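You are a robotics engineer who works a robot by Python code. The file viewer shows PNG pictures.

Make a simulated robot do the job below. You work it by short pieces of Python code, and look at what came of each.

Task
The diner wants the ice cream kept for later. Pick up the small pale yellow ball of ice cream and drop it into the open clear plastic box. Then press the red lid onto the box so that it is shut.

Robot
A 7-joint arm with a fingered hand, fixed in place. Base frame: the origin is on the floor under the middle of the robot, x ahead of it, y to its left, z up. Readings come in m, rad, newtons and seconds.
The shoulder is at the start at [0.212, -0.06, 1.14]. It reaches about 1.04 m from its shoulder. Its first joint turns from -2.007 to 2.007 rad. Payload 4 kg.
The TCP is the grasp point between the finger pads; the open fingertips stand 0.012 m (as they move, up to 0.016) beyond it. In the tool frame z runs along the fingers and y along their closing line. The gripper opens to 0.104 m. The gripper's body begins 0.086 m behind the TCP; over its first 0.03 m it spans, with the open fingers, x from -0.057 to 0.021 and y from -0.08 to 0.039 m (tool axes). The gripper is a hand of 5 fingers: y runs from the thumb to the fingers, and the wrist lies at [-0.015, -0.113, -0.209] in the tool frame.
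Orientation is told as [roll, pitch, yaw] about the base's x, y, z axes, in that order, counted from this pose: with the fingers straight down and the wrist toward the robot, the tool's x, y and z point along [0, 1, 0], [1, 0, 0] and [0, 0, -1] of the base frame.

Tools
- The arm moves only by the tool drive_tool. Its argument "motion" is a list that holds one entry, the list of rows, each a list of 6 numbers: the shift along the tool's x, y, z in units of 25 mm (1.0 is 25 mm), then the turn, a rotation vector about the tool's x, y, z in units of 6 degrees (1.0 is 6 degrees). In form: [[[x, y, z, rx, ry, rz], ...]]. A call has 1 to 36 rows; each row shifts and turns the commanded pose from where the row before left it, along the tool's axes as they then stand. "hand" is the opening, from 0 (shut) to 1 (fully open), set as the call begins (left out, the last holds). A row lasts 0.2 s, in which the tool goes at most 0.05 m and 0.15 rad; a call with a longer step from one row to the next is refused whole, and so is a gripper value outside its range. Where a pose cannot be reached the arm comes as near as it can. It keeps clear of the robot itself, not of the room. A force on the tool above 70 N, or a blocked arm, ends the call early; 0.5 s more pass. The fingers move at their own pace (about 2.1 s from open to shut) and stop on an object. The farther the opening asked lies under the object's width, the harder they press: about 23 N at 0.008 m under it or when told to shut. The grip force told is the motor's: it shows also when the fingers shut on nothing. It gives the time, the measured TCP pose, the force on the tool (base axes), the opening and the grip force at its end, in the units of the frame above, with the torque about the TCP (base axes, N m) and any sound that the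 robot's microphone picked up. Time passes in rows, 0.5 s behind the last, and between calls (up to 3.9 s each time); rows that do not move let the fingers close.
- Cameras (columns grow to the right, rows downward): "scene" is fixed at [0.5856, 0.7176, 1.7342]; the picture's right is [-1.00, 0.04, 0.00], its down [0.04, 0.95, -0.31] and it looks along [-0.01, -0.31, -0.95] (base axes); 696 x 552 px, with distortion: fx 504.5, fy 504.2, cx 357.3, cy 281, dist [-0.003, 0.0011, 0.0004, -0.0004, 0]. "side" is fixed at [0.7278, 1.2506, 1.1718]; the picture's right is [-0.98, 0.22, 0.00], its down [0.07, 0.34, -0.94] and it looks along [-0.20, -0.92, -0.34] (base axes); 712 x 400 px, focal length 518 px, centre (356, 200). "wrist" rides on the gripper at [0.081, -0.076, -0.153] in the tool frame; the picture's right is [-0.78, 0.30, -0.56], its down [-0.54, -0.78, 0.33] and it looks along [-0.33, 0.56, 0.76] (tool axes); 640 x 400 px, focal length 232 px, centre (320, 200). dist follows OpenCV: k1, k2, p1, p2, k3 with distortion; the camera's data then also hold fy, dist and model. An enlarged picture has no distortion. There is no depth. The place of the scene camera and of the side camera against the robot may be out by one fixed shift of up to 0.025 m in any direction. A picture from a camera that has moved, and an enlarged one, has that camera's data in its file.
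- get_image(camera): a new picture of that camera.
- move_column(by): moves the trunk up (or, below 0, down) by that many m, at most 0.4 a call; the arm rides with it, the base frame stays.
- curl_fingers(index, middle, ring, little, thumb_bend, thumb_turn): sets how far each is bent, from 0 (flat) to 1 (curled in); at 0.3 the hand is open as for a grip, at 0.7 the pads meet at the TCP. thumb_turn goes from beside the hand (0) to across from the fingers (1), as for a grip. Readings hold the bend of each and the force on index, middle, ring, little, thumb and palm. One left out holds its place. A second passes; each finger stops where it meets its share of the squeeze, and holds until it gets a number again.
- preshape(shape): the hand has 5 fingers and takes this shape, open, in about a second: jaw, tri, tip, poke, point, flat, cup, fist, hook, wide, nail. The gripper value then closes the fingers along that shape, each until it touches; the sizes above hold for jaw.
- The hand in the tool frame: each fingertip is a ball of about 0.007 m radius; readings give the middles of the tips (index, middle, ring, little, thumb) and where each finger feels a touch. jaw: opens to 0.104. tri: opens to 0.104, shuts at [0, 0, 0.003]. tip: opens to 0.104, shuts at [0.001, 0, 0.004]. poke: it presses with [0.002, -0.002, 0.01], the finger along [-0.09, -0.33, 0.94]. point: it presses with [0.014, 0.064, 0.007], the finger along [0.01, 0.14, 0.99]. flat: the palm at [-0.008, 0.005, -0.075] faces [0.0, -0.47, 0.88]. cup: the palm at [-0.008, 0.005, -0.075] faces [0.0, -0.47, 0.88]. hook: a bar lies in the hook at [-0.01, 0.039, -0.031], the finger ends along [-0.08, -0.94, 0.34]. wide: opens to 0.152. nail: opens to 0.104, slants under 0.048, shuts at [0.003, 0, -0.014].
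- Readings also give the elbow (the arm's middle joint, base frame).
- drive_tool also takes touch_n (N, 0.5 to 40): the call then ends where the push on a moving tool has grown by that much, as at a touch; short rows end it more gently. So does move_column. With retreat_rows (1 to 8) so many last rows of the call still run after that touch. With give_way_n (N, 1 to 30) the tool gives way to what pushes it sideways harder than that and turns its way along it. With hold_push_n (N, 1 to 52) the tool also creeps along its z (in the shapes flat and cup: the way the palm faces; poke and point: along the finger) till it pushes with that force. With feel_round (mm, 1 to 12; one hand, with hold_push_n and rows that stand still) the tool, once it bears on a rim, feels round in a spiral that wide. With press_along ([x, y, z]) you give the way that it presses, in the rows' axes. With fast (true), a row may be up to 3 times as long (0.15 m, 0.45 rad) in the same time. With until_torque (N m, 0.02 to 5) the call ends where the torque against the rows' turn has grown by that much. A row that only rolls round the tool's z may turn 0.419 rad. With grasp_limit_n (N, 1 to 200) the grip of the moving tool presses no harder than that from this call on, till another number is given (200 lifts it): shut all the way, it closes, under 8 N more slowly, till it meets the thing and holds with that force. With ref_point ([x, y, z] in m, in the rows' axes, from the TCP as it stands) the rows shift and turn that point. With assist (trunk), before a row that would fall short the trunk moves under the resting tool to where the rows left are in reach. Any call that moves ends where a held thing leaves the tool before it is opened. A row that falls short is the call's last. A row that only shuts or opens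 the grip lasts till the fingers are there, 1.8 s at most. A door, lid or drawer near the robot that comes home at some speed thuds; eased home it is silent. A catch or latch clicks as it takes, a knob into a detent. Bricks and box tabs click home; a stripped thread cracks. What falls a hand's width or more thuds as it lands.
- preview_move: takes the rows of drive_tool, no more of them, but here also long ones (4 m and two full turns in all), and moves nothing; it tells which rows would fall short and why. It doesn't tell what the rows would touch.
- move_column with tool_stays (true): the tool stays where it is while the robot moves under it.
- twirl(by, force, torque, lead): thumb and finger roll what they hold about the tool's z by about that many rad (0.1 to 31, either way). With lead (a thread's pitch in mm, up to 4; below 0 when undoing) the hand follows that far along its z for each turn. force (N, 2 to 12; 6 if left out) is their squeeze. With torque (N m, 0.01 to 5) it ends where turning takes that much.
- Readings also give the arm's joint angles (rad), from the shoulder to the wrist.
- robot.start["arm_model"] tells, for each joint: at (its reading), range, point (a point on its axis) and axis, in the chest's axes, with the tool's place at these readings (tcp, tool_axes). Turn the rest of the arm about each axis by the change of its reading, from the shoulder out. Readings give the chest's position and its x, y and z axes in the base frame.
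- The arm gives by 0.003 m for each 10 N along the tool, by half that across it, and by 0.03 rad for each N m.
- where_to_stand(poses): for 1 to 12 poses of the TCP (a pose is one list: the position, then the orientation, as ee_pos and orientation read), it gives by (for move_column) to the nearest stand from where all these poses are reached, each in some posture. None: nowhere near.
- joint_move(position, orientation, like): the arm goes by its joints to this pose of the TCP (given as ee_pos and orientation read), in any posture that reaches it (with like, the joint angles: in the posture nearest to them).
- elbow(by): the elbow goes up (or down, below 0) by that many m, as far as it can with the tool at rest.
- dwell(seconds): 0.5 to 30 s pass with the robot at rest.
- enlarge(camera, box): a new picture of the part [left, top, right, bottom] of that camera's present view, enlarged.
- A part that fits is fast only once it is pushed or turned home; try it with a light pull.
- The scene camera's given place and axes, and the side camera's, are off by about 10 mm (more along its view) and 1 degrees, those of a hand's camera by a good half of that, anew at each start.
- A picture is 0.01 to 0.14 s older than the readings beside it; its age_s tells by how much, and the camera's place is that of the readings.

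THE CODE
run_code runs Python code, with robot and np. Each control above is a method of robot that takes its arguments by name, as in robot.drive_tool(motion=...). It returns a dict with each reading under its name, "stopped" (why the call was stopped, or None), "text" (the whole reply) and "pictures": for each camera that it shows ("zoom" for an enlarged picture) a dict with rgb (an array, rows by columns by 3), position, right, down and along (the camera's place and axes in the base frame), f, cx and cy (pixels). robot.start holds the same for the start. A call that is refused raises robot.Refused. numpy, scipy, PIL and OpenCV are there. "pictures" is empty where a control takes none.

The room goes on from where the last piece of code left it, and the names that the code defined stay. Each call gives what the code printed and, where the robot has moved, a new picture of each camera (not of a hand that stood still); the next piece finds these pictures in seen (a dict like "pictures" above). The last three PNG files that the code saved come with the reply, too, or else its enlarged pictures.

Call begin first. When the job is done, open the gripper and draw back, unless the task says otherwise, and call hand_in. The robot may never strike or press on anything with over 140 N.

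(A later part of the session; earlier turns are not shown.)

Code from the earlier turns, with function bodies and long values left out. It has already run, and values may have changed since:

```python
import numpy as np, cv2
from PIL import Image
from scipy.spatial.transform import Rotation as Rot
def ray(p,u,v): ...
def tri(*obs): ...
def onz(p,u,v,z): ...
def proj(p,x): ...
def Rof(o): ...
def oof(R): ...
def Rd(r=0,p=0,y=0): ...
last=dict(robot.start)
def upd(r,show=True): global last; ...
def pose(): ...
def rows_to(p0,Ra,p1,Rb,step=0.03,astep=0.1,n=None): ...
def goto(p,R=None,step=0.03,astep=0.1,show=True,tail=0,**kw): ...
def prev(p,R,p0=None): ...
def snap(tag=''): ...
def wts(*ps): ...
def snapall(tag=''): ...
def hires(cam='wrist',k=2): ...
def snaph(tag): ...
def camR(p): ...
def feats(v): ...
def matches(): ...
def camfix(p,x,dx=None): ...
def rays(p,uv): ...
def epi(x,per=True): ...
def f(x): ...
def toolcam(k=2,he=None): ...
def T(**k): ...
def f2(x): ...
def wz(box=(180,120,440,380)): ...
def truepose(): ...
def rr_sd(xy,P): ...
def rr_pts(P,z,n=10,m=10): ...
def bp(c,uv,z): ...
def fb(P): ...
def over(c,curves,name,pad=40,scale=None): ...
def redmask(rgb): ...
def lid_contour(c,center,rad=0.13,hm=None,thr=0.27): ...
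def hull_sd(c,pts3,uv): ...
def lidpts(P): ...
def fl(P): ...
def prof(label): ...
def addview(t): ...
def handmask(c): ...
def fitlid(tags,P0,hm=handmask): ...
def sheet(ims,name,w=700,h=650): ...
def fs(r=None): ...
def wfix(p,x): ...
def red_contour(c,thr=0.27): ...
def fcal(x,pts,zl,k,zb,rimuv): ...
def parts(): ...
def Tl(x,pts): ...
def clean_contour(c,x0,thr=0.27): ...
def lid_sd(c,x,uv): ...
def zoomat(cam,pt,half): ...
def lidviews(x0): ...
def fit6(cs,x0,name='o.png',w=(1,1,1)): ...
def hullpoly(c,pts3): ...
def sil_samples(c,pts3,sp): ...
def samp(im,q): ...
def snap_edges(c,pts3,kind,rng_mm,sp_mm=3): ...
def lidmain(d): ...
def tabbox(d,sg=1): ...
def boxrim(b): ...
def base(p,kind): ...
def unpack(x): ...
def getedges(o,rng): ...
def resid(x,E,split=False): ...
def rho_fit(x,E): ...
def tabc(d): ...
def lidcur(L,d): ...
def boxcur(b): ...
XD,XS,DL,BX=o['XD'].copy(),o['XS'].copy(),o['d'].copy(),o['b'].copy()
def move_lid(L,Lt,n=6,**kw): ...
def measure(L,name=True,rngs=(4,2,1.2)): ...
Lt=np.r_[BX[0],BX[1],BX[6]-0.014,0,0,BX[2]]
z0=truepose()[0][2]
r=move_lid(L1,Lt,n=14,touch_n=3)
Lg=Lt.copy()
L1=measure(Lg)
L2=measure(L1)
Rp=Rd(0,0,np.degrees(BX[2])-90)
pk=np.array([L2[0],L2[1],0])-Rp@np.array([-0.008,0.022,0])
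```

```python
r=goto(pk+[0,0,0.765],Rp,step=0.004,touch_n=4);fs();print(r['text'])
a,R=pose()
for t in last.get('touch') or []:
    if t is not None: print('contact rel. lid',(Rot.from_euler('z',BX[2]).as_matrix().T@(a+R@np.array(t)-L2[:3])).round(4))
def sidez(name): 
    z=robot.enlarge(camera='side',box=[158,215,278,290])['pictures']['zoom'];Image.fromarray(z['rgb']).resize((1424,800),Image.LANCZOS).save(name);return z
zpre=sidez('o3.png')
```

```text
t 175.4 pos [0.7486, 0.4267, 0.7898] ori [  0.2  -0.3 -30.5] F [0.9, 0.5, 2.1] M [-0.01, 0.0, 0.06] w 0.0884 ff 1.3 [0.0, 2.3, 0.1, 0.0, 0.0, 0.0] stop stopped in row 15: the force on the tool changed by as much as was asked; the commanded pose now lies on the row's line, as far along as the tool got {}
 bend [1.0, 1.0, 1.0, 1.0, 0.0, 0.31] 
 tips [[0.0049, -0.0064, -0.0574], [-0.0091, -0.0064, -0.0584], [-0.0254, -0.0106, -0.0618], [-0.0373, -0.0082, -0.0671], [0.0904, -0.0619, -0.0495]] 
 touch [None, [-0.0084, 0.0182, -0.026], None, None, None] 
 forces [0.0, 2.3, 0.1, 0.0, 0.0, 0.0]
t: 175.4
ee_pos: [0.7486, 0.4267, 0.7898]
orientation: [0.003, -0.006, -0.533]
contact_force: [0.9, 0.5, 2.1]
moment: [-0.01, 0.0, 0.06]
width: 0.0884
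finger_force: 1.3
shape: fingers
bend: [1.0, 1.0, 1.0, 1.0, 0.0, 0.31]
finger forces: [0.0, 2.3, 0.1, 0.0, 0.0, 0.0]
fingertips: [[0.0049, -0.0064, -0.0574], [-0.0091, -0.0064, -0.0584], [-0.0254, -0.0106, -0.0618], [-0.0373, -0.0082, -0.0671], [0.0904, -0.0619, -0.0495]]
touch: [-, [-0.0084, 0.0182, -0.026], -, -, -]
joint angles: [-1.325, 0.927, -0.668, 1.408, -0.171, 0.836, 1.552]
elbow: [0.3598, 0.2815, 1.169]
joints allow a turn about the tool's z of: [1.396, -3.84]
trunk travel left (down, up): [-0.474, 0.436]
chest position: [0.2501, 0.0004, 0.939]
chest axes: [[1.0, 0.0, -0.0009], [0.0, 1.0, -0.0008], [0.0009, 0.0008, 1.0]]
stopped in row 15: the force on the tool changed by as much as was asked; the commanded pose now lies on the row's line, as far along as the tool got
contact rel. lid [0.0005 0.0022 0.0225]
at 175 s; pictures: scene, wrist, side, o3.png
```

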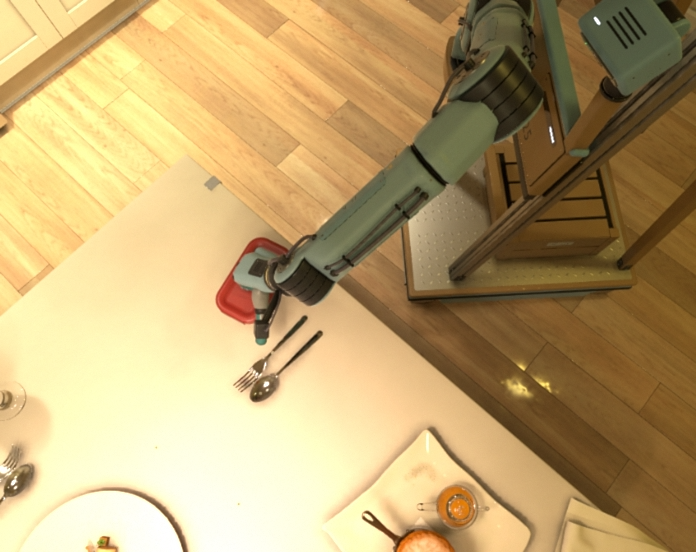

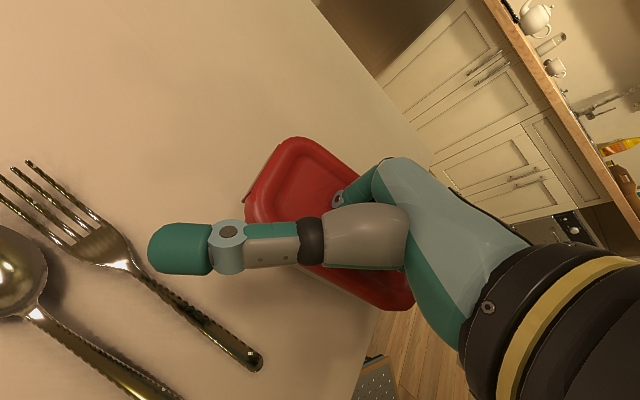

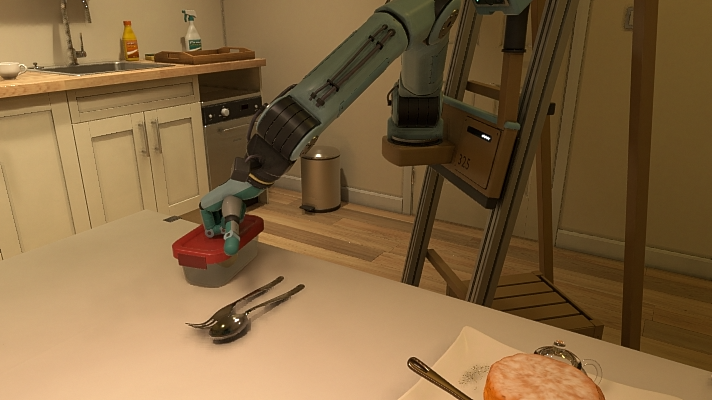

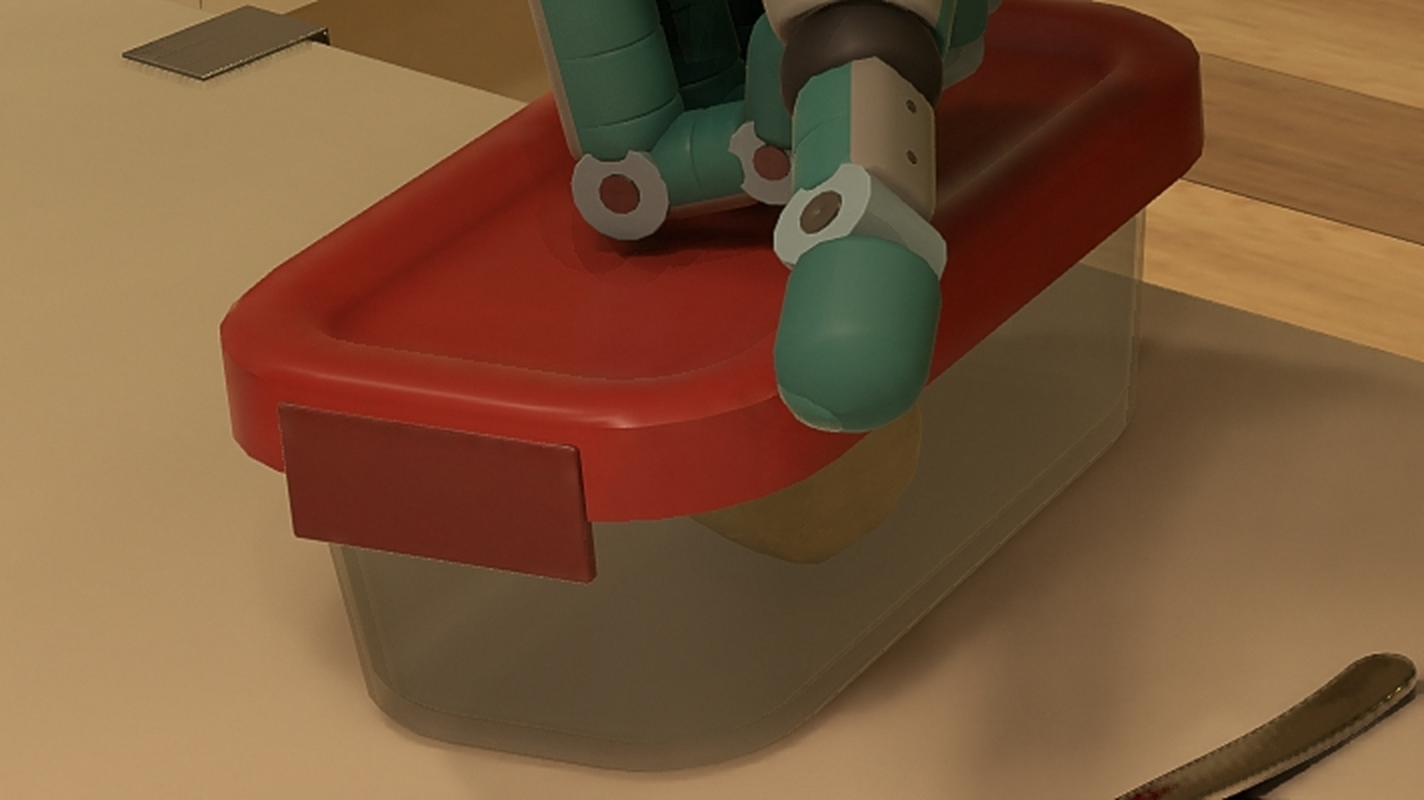

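```python
def tabshift(z,ref):
    g=lambda q: cv2.cvtColor(q['rgb'],cv2.COLOR_RGB2GRAY).astype(np.float32)
    out=[]
    for (l,t,r_,b) in ((125,245,315,305),(170,330,420,392),(565,60,615,110)):
        Wm=np.eye(2,3,dtype=np.float32)
        try:
            _,Wm=cv2.findTransformECC(g(ref)[t:b,l:r_],g(z)[t:b,l:r_],Wm,cv2.MOTION_TRANSLATION)
            out.append((Wm[:,2]/3.2).round(2).tolist())
        except Exception as e: out.append(None)
    return out
def extra(r): return [l for l in r['text'].split('\n') if not any(l.startswith(k) for k in ('t:','ee_pos','orient','contact_f','moment','width','finger','shape','bend','joint','elbow','trunk','chest'))]
for F in (12,22,32):
    r=upd(robot.drive_tool(motion=[[[0]*6]*10],hold_push_n=F));print(extra(r))
    z=sidez(f'p{F}.png');print('shift mm (tab, box foot, far end)',tabshift(z,zpre))
    if r['stopped'] or 'click' in r['text']: break
```

```text
t 178.0 pos [0.7493, 0.4248, 0.7894] ori [  0.1  -0.7 -30.5] F [-1.2, -1.3, 11.5] M [-0.18, -0.21, -0.03] w 0.0884 ff 6.1 [0.0, 11.5, 0.0, 0.0, 0.0, 0.0] stop None {}
['mean force: [-0.52, -0.34, 10.5]', 'touch: [-, [-0.0099, 0.0207, -0.0234], -, -, -]']
shift mm (tab, box foot, far end) [[-0.14000000059604645, 0.07999999821186066], [-0.09000000357627869, 0.019999999552965164], [-0.05000000074505806, 0.009999999776482582]]
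t 180.7 pos [0.7504, 0.4253, 0.7876] ori [  0.1  -0.9 -30.8] F [1.0, -2.7, 20.3] M [-0.3, -0.23, -0.04] w 0.0884 ff 9.7 [0.1, 19.9, 0.1, 0.1, 0.1, 0.0] stop None {}
['mean force: [-1.28, -0.38, 20.43]', 'touch: [-, [-0.0089, 0.0199, -0.0251], -, -, -]']
shift mm (tab, box foot, far end) [[-0.47999998927116394, 0.2800000011920929], [-0.4000000059604645, 0.23999999463558197], [-0.10999999940395355, 0.07000000029802322]]
t 183.3 pos [0.7496, 0.4257, 0.7874] ori [  0.2  -1.6 -30.8] F [-1.6, 0.9, 31.9] M [-0.72, -0.48, 0.06] w 0.0884 ff 15.6 [0.1, 30.2, 0.0, 0.0, 0.1, 0.0] stop None {}
['mean force: [-2.24, -0.13, 30.22]', 'touch: [-, [-0.0098, 0.0224, -0.0259], -, -, -]']
shift mm (tab, box foot, far end) [[-0.7400000095367432, 0.25], [-0.6299999952316284, 0.23000000417232513], [-0.27000001072883606, 0.03999999910593033]]
at 183 s; pictures: scene, wrist, side, p12.png, p22.png, p32.png
```

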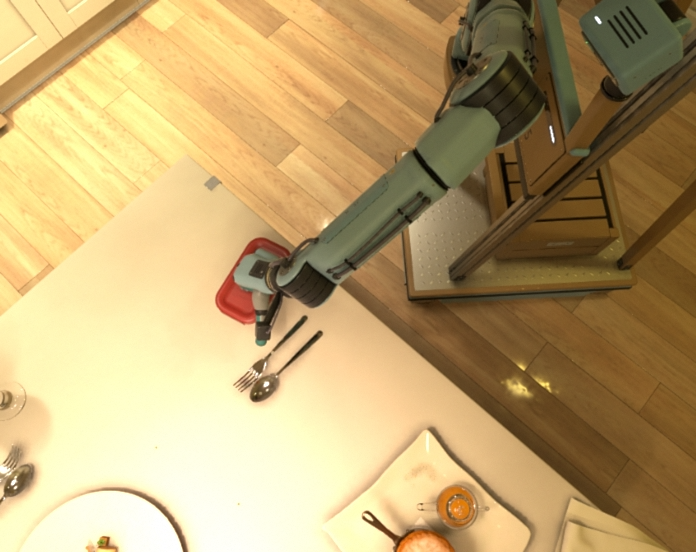

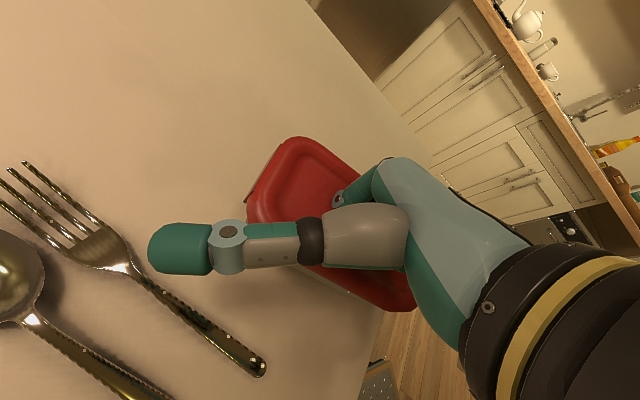

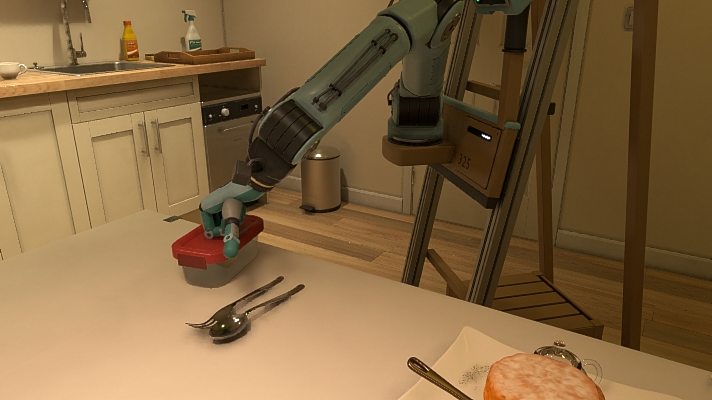

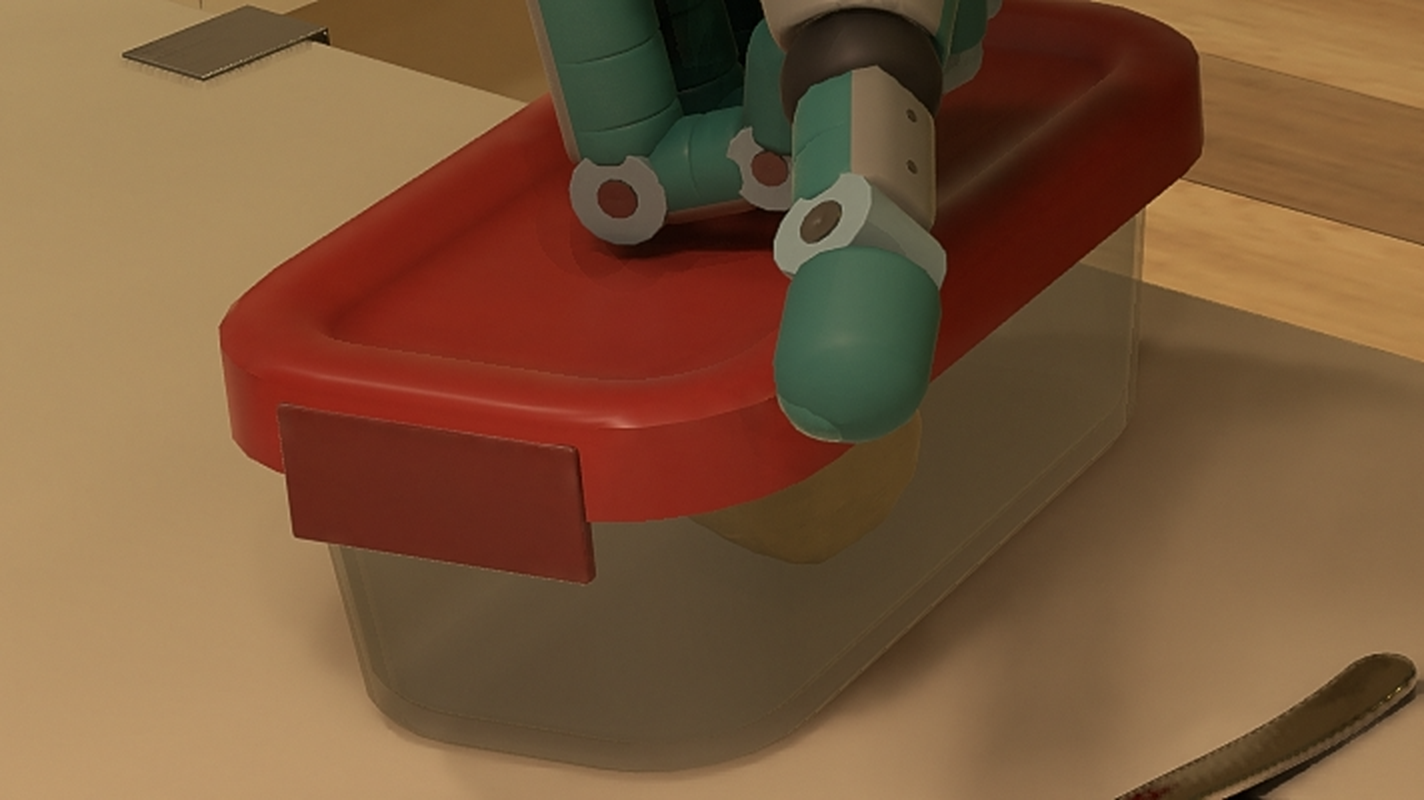

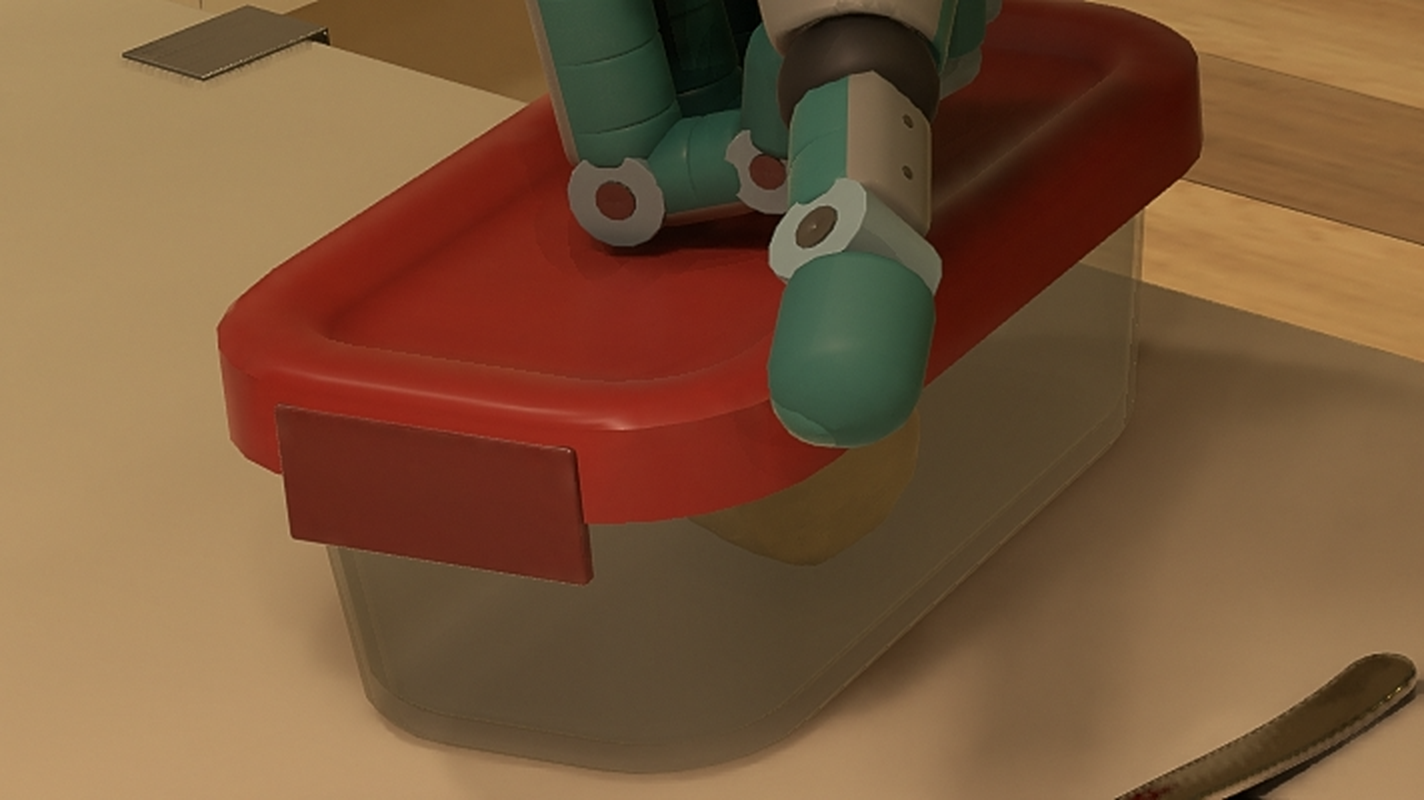

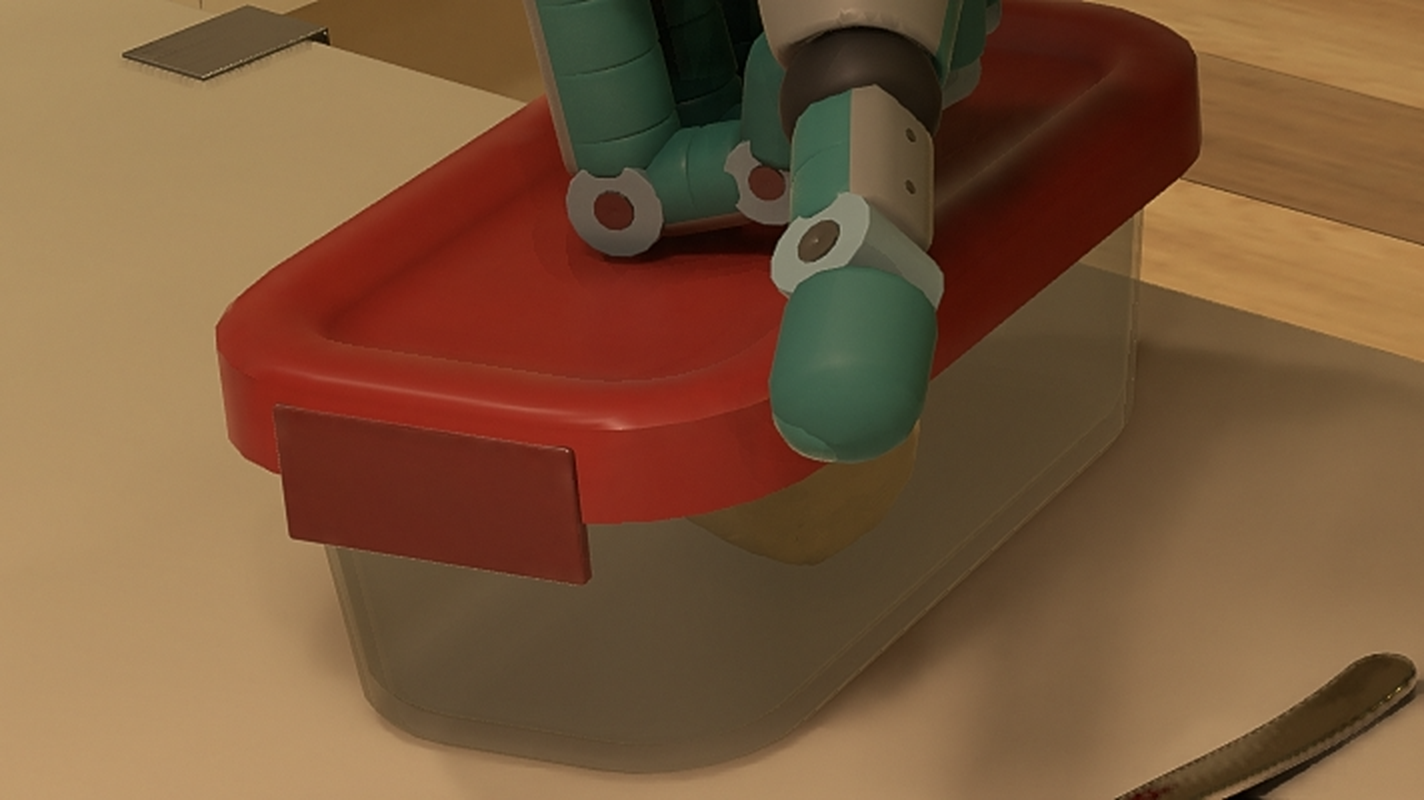

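```python
for F in (45,):
    r=upd(robot.drive_tool(motion=[[[0]*6]*12],hold_push_n=F));print(extra(r),list(r.keys()))
    z=sidez(f'p{F}.png');print('shift mm (tab, box foot, far end)',tabshift(z,zpre))
r=upd(robot.drive_tool(motion=[[[0,0,-0.12,0,0,0]]*10+[[0]*6]*2]));print(extra(r))
z=sidez('p0.png');print('shift mm (tab, box foot, far end)',tabshift(z,zpre))
```

```text
t 186.5 pos [0.7506, 0.4253, 0.7863] ori [  0.4  -2.2 -30.8] F [-3.4, -2.0, 43.6] M [-0.6, -0.76, -0.08] w 0.0888 ff 23.0 [9.3, 35.9, 0.0, 0.0, 0.0, 0.0] stop None {}
['mean force: [-3.34, -0.91, 43.3]', 'touch: [[0.0101, 0.0188, -0.0263], [-0.0092, 0.021, -0.0275], -, -, -]'] ['stopped', 'text', 't', 'ee_pos', 'orientation', 'contact_force', 'mean force', 'moment', 'width', 'finger_force', 'shape', 'bend', 'finger forces', 'fingertips', 'touch', 'joint angles', 'elbow', "joints allow a turn about the tool's z of", 'trunk travel left (down, up)', 'chest position', 'chest axes', 'pictures']
shift mm (tab, box foot, far end) [[-1.25, 0.38999998569488525], [-1.059999942779541, 0.33000001311302185], [-0.47999998927116394, 0.05999999865889549]]
t 189.3 pos [0.7478, 0.4261, 0.793] ori [  0.1   0.  -30.6] F [0.6, -0.9, 0.5] M [0.0, 0.0, -0.02] w 0.0879 ff 0.0 [0.1, 0.0, 0.1, 0.1, 0.0, 0.0] stop None {}
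['mean force: [-0.02, 0.28, 0.12]']
shift mm (tab, box foot, far end) [[-1.100000023841858, 0.23000000417232513], [-0.9700000286102295, 0.25], [-0.4699999988079071, 0.019999999552965164]]
at 189 s; pictures: scene, wrist, side, p45.png, p0.png
```

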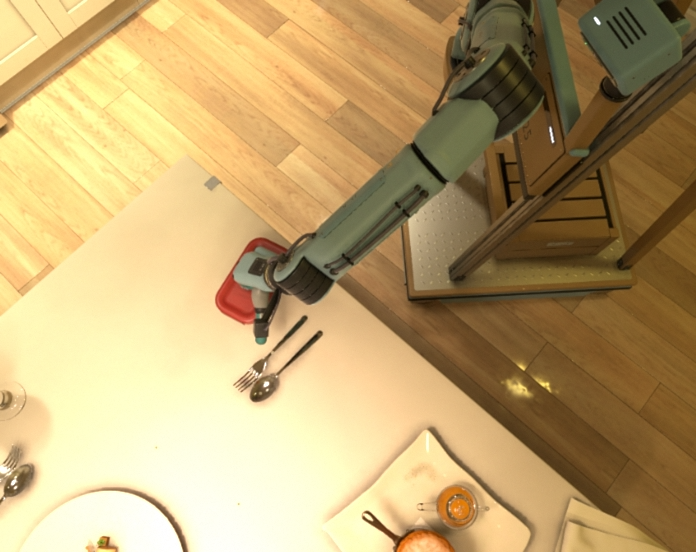

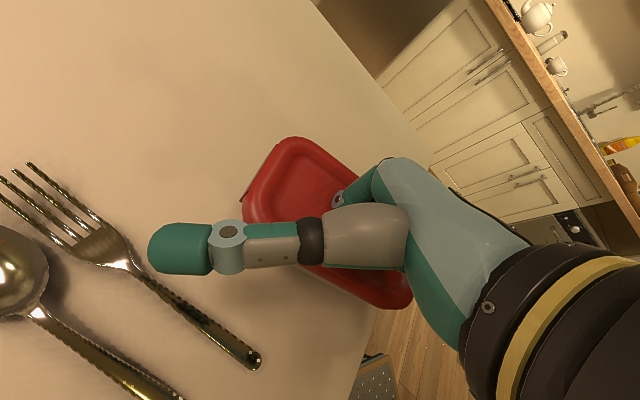

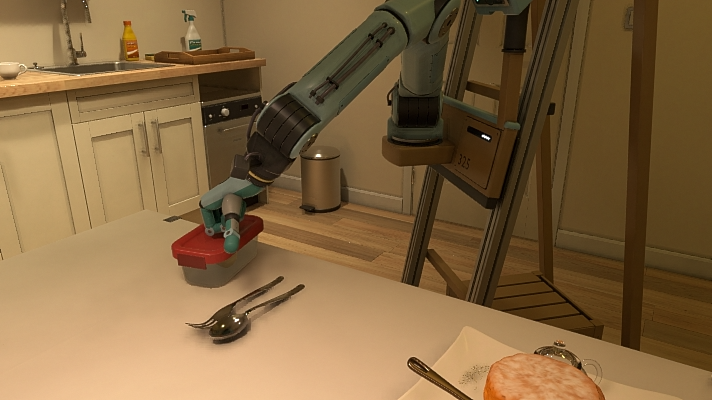

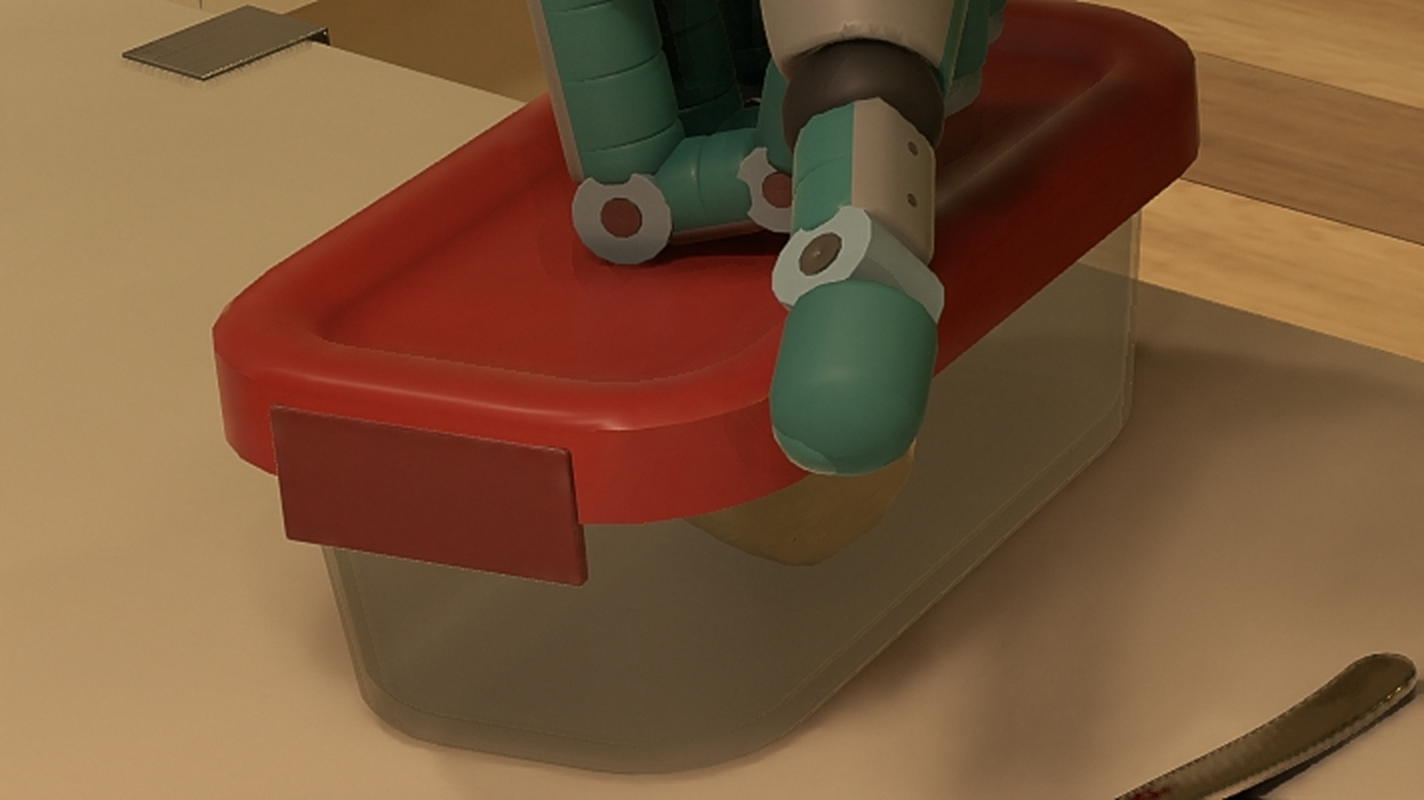

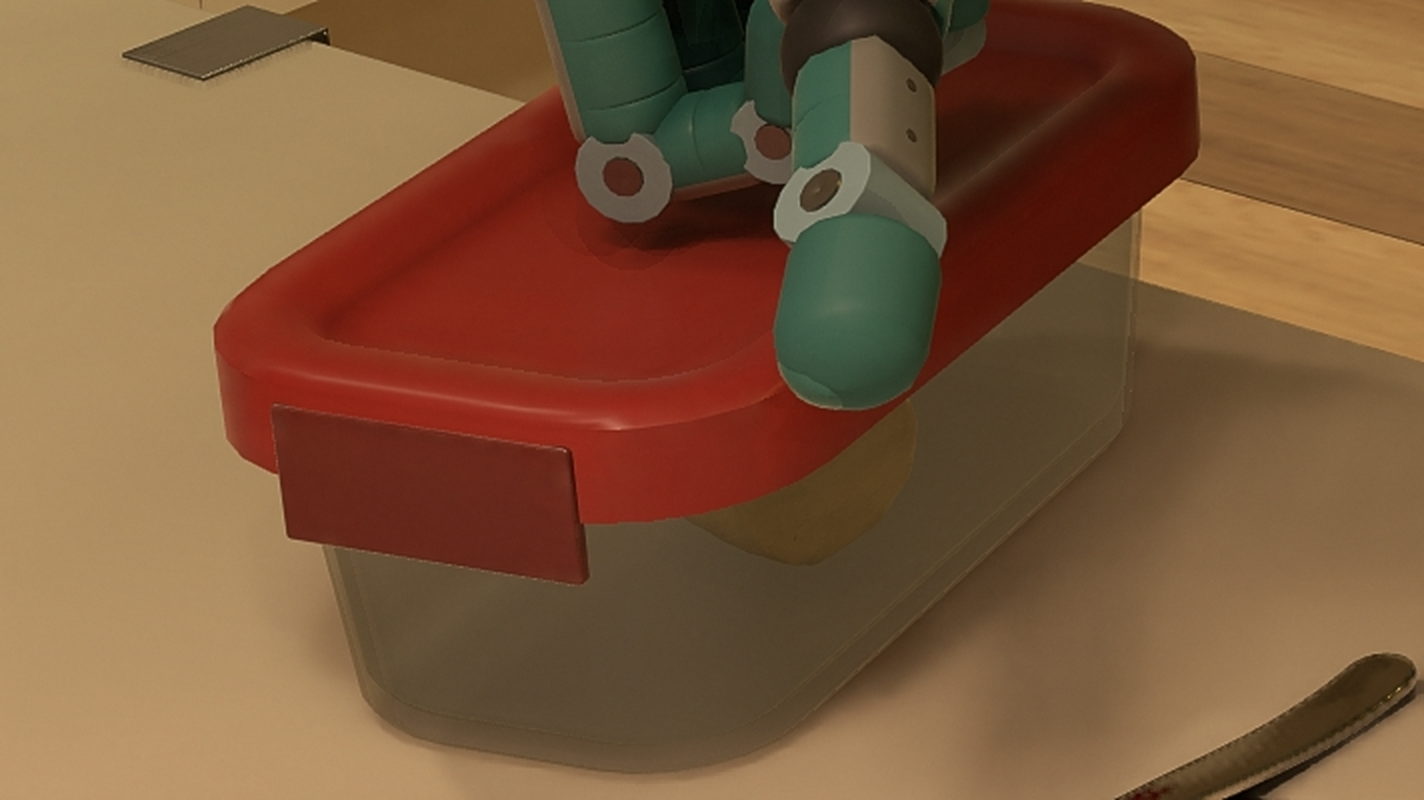

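```python
goto(pose()[0]*[1,1,0]+[0,0,0.88],Rp,step=0.015,tail=1)
upd(robot.preshape(shape='jaw'));upd(robot.dwell(seconds=1))
upd(robot.curl_fingers(index=0.16,middle=0.22,ring=0.22,little=0.1,thumb_bend=0.27,thumb_turn=1.0));upd(robot.dwell(seconds=1));fs()
L2=measure(L2,name=False)
Rp=Rd(0,0,np.degrees(L2[5])-90+1)
pg=np.array([L2[0],L2[1],0])-Rp@np.array([-0.008,0.004,0])
goto(pg+[0,0,0.84],Rp,step=0.012,tail=2)
goto(pg+[0,0,0.8085],Rp,step=0.005,tail=2,touch_n=3);fs()
print(pg,truepose()[0])
z=sidez('p0.png');print('shift mm (tab, box foot, far end)',tabshift(z,zpre))
```

```text
t 190.9 pos [0.7485, 0.4279, 0.8802] ori [  0.1   0.  -30.7] F [-0.3, 0.0, -0.5] M [0.02, 0.01, -0.02] w 0.0878 ff 0.0 [0.1, 0.0, 0.0, 0.0, 0.0, 0.0] stop None {}
t 191.8 pos [0.7485, 0.428, 0.8801] ori [  0.1   0.  -30.6] F [-0.2, 0.3, -0.2] M [-0.01, -0.01, 0.0] w 0.0951 ff 0.1 [0.0, 0.0, 0.0, 0.0, 0.0, 0.1] stop None {}
t 192.9 pos [0.7485, 0.4281, 0.8802] ori [  0.1   0.  -30.6] F [0.4, -0.4, 0.2] M [-0.05, 0.01, -0.01] w 0.0964 ff 0.0 [0.0, 0.0, 0.0, 0.1, 0.0, 0.1] stop None {}
t 194.3 pos [0.7484, 0.4281, 0.8802] ori [  0.1   0.  -30.6] F [-0.5, 0.6, -0.2] M [-0.02, 0.01, -0.03] w 0.1261 ff 0.2 [0.1, 0.0, 0.1, 0.1, 0.0, 0.1] stop None {}
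t 195.3 pos [0.7484, 0.4281, 0.8802] ori [  0.1   0.  -30.6] F [-0.2, 0.5, 0.0] M [0.01, -0.01, -0.07] w 0.1261 ff 0.0 [0.0, 0.1, 0.1, 0.0, 0.0, 0.0] stop None {}
 bend [0.15, 0.22, 0.22, 0.1, 0.23, 0.98] 
 tips [[0.0081, 0.0777, -0.0065], [-0.0109, 0.0718, 0.0016], [-0.0283, 0.0708, -0.0037], [-0.0497, 0.0702, -0.0299], [0.0003, -0.0629, 0.0007]] 
 touch None 
 forces [0.0, 0.1, 0.1, 0.0, 0.0, 0.0]
lid-box (along,across,skirt over rim) mm [  1.    0.5 -11.6] rpy [ 0.91 -0.23 -0.49] n [105, 52, 91] med [np.float64(0.17), np.float64(0.05), np.float64(0.0)] wc [ 0.0007  0.0027  0.0007  0.0023 -0.005  -0.0004]
t 196.6 pos [0.7617, 0.4181, 0.8388] ori [  0.1   0.  -30.6] F [-0.1, -0.5, -1.0] M [0.03, 0.01, -0.01] w 0.1261 ff 0.1 [0.1, 0.0, 0.0, 0.1, 0.0, 0.0] stop None {}
t 198.6 pos [0.7629, 0.416, 0.8093] ori [  0.1  -0.1 -30.1] F [-0.7, 0.5, 0.3] M [-0.02, 0.04, -0.02] w 0.1261 ff 0.1 [0.0, 0.0, 0.0, 0.0, 0.1, 0.0] stop None {}
 bend [0.15, 0.22, 0.22, 0.1, 0.21, 0.98] 
 tips [[0.0081, 0.0777, -0.0065], [-0.0109, 0.0718, 0.0016], [-0.0283, 0.0708, -0.0037], [-0.0497, 0.0702, -0.0299], [0.0003, -0.0629, 0.0007]] 
 touch None 
 forces [0.0, 0.0, 0.0, 0.0, 0.1, 0.0]
[0.76255724 0.41783532 0.        ] [0.76210044 0.41634425 0.80891541]
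shift mm (tab, box foot, far end) [[-1.090000033378601, 0.2199999988079071], [-1.0099999904632568, 0.2199999988079071], [-0.44999998807907104, 0.019999999552965164]]
at 199 s; pictures: scene, wrist, side, p0.png
```

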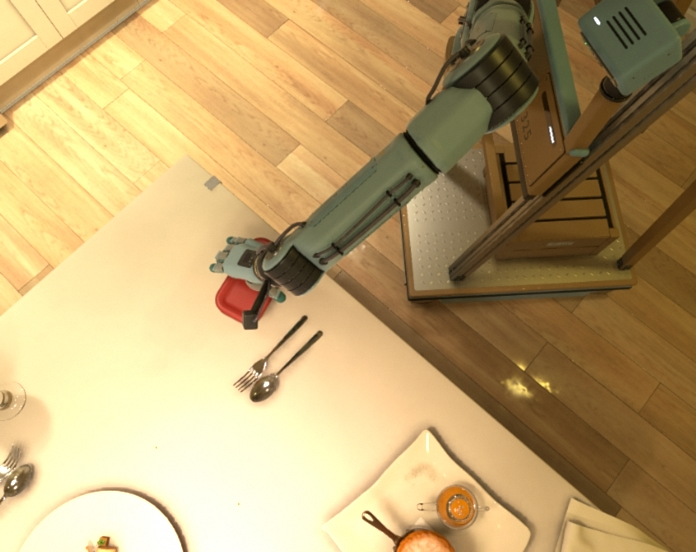

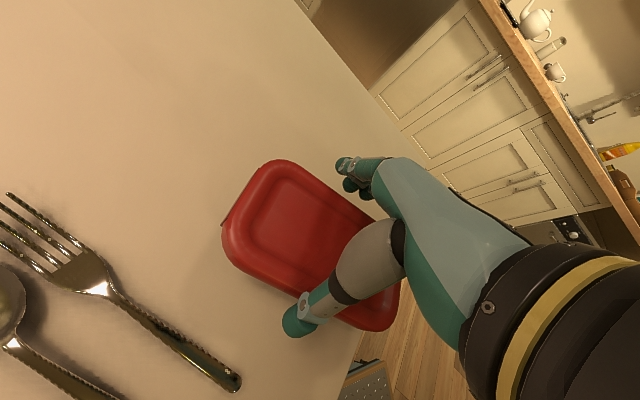

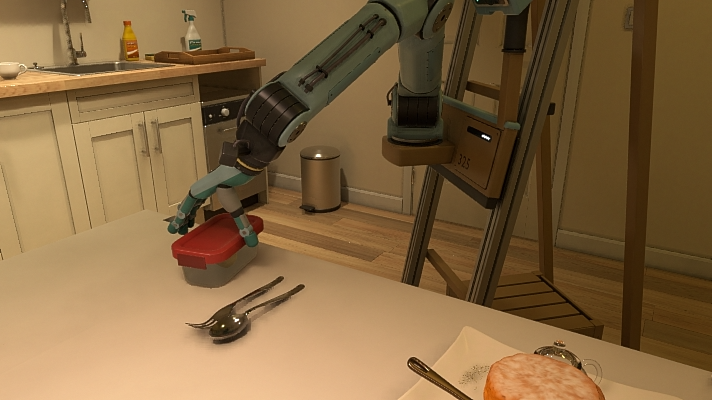

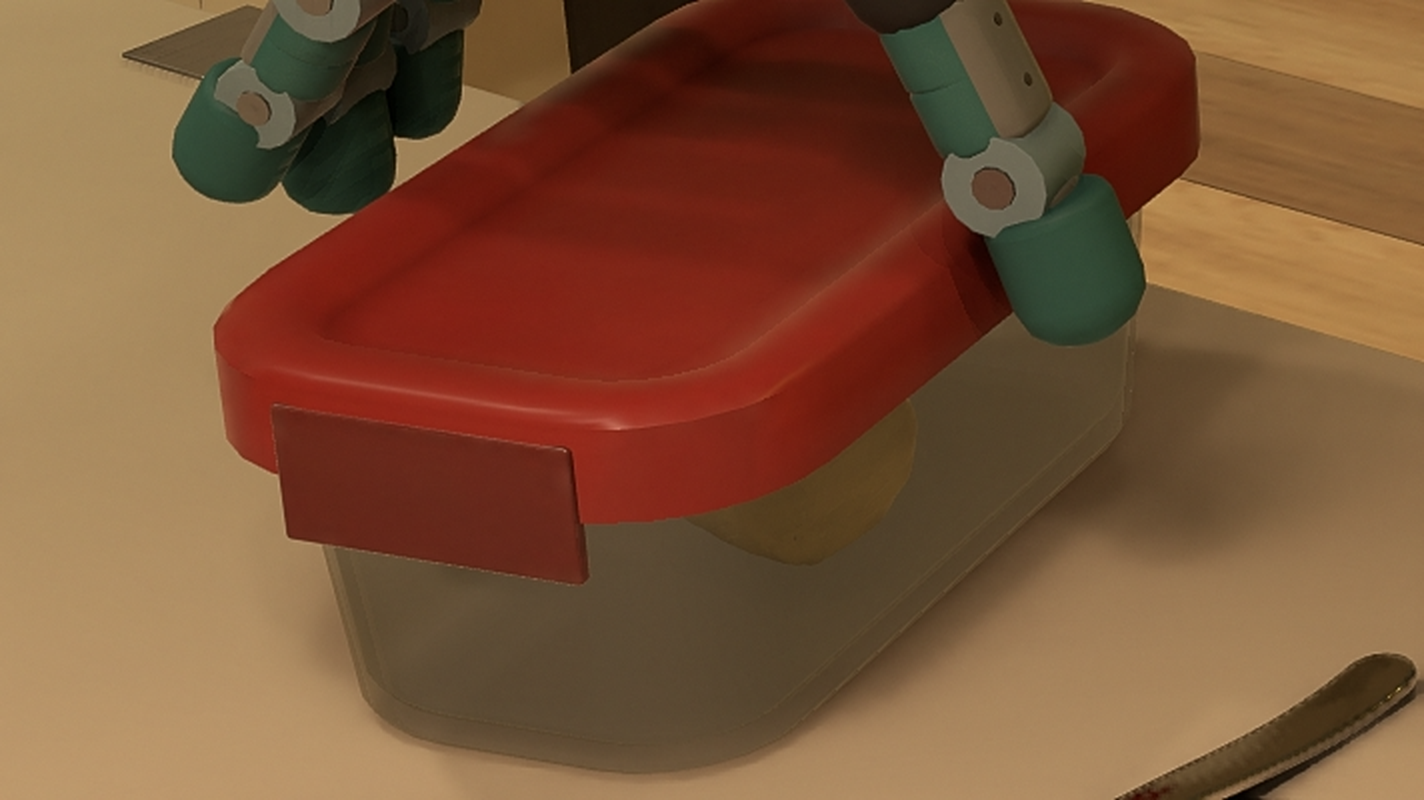

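```python
upd(robot.drive_tool(motion=[[[0,-0.08,0.03,0,0,0]]+[[0]*6]*2]))
upd(robot.curl_fingers(middle=0.40,thumb_bend=0.58));upd(robot.dwell(seconds=1.5));fs()
upd(robot.curl_fingers(ring=0.33));r=upd(robot.dwell(seconds=3));fs();print(extra(r))
za=sidez('p1.png');print('shift mm (tab, box foot, far end)',tabshift(za,zpre))
r=upd(robot.drive_tool(motion=[[[0,0,-0.05,0,0,0]]*4+[[0]*6]*3]));fs();print(extra(r))
r=upd(robot.dwell(seconds=3));print(extra(r))
zb=sidez('p2.png');print('shift mm (tab, box foot, far end)',tabshift(zb,za))
```

```text
t 199.3 pos [0.762, 0.4172, 0.8072] ori [  0.1  -0.1 -30.1] F [-0.7, -0.7, 0.0] M [-0.04, -0.01, -0.01] w 0.1261 ff 0.0 [0.1, 0.0, 0.1, 0.0, 0.0, 0.1] stop None {}
t 200.6 pos [0.7619, 0.4174, 0.8072] ori [  0.1  -0.2 -30.1] F [0.6, -1.0, -0.1] M [-0.05, 0.0, -0.07] w 0.1148 ff 6.3 [0.0, 5.9, 0.0, 0.0, 6.0, 0.0] stop None {}
t 202.2 pos [0.762, 0.4174, 0.8071] ori [  0.1  -0.2 -30.2] F [0.6, 0.3, -0.2] M [-0.03, -0.05, -0.03] w 0.1152 ff 6.0 [0.0, 5.9, 0.1, 0.0, 5.9, 0.1] stop None {}
 bend [0.15, 0.31, 0.22, 0.1, 0.32, 1.0] 
 tips [[0.0081, 0.0777, -0.0065], [-0.0113, 0.0575, 0.0046], [-0.0283, 0.0708, -0.0037], [-0.0497, 0.0702, -0.0299], [-0.0092, -0.0513, 0.0022]] 
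 touch [None, [-0.0126, 0.0533, 0.0044], None, None, [-0.0064, -0.045, -0.0057]] 
 forces [0.0, 5.9, 0.1, 0.0, 5.9, 0.1]
t 203.0 pos [0.762, 0.4174, 0.8071] ori [  0.1  -0.2 -30.1] F [-0.3, 0.6, 0.3] M [-0.03, -0.03, -0.03] w 0.1161 ff 5.8 [0.0, 4.5, 2.0, 0.0, 6.5, 0.1] stop None {}
t 206.1 pos [0.762, 0.4174, 0.807] ori [  0.1  -0.2 -30.2] F [0.4, -0.1, 0.1] M [-0.01, -0.02, 0.03] w 0.1168 ff 6.4 [0.1, 4.5, 2.2, 0.0, 6.7, 0.1] stop None {}
 bend [0.15, 0.32, 0.31, 0.1, 0.31, 1.0] 
 tips [[0.0081, 0.0777, -0.0065], [-0.01, 0.0557, 0.0048], [-0.0278, 0.0587, 0.0003], [-0.0497, 0.0702, -0.0299], [-0.0109, -0.0512, 0.0017]] 
 touch [None, [-0.0109, 0.0514, 0.0045], [-0.0282, 0.0532, -0.0009], None, [-0.0093, -0.0464, -0.0056]] 
 forces [0.1, 4.5, 2.2, 0.0, 6.7, 0.1]
['mean force: [-0.03, -0.04, 0.06]', 'touch: [-, [-0.0109, 0.0514, 0.0045], [-0.0282, 0.0532, -0.0009], -, [-0.0093, -0.0464, -0.0056]]']
shift mm (tab, box foot, far end) [[6.389999866485596, -0.6899999976158142], [4.539999961853027, -1.7599999904632568], [-5.650000095367432, -1.7000000476837158]]
t 207.5 pos [0.7612, 0.4165, 0.8125] ori [  0.1  -0.1 -30.1] F [-0.5, 0.2, -0.8] M [0.02, -0.03, -0.01] w 0.1168 ff 6.9 [0.0, 4.5, 2.3, 0.0, 6.8, 0.0] stop None {}
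 bend [0.15, 0.32, 0.31, 0.1, 0.31, 1.0] 
 tips [[0.0081, 0.0777, -0.0065], [-0.0105, 0.0566, 0.0057], [-0.0278, 0.0587, 0.0003], [-0.0497, 0.0702, -0.0299], [-0.0109, -0.0512, 0.0017]] 
 touch [None, [-0.0106, 0.0509, 0.0048], [-0.0282, 0.053, -0.0012], None, [-0.0096, -0.0466, -0.0063]] 
 forces [0.0, 4.5, 2.3, 0.0, 6.8, 0.0]
['mean force: [0.08, 0.12, -1.04]', 'touch: [-, [-0.0106, 0.0509, 0.0048], [-0.0282, 0.053, -0.0012], -, [-0.0096, -0.0466, -0.0063]]']
t 210.5 pos [0.7611, 0.4166, 0.8124] ori [  0.1  -0.1 -30.1] F [-0.3, 0.0, -1.2] M [0.03, 0.03, 0.01] w 0.1168 ff 7.1 [0.0, 4.5, 2.3, 0.0, 6.8, 0.0] stop None {}
['mean force: [-0.02, -0.15, -1.52]', 'touch: [-, [-0.0108, 0.0516, 0.0057], [-0.0282, 0.0532, -0.0002], -, [-0.0087, -0.0463, -0.0066]]']
shift mm (tab, box foot, far end) [[0.07000000029802322, -2.930000066757202], [1.350000023841858, -1.4700000286102295], [-4.019999980926514, -1.090000033378601]]
at 211 s; pictures: scene, wrist, side, p1.png, p2.png
```

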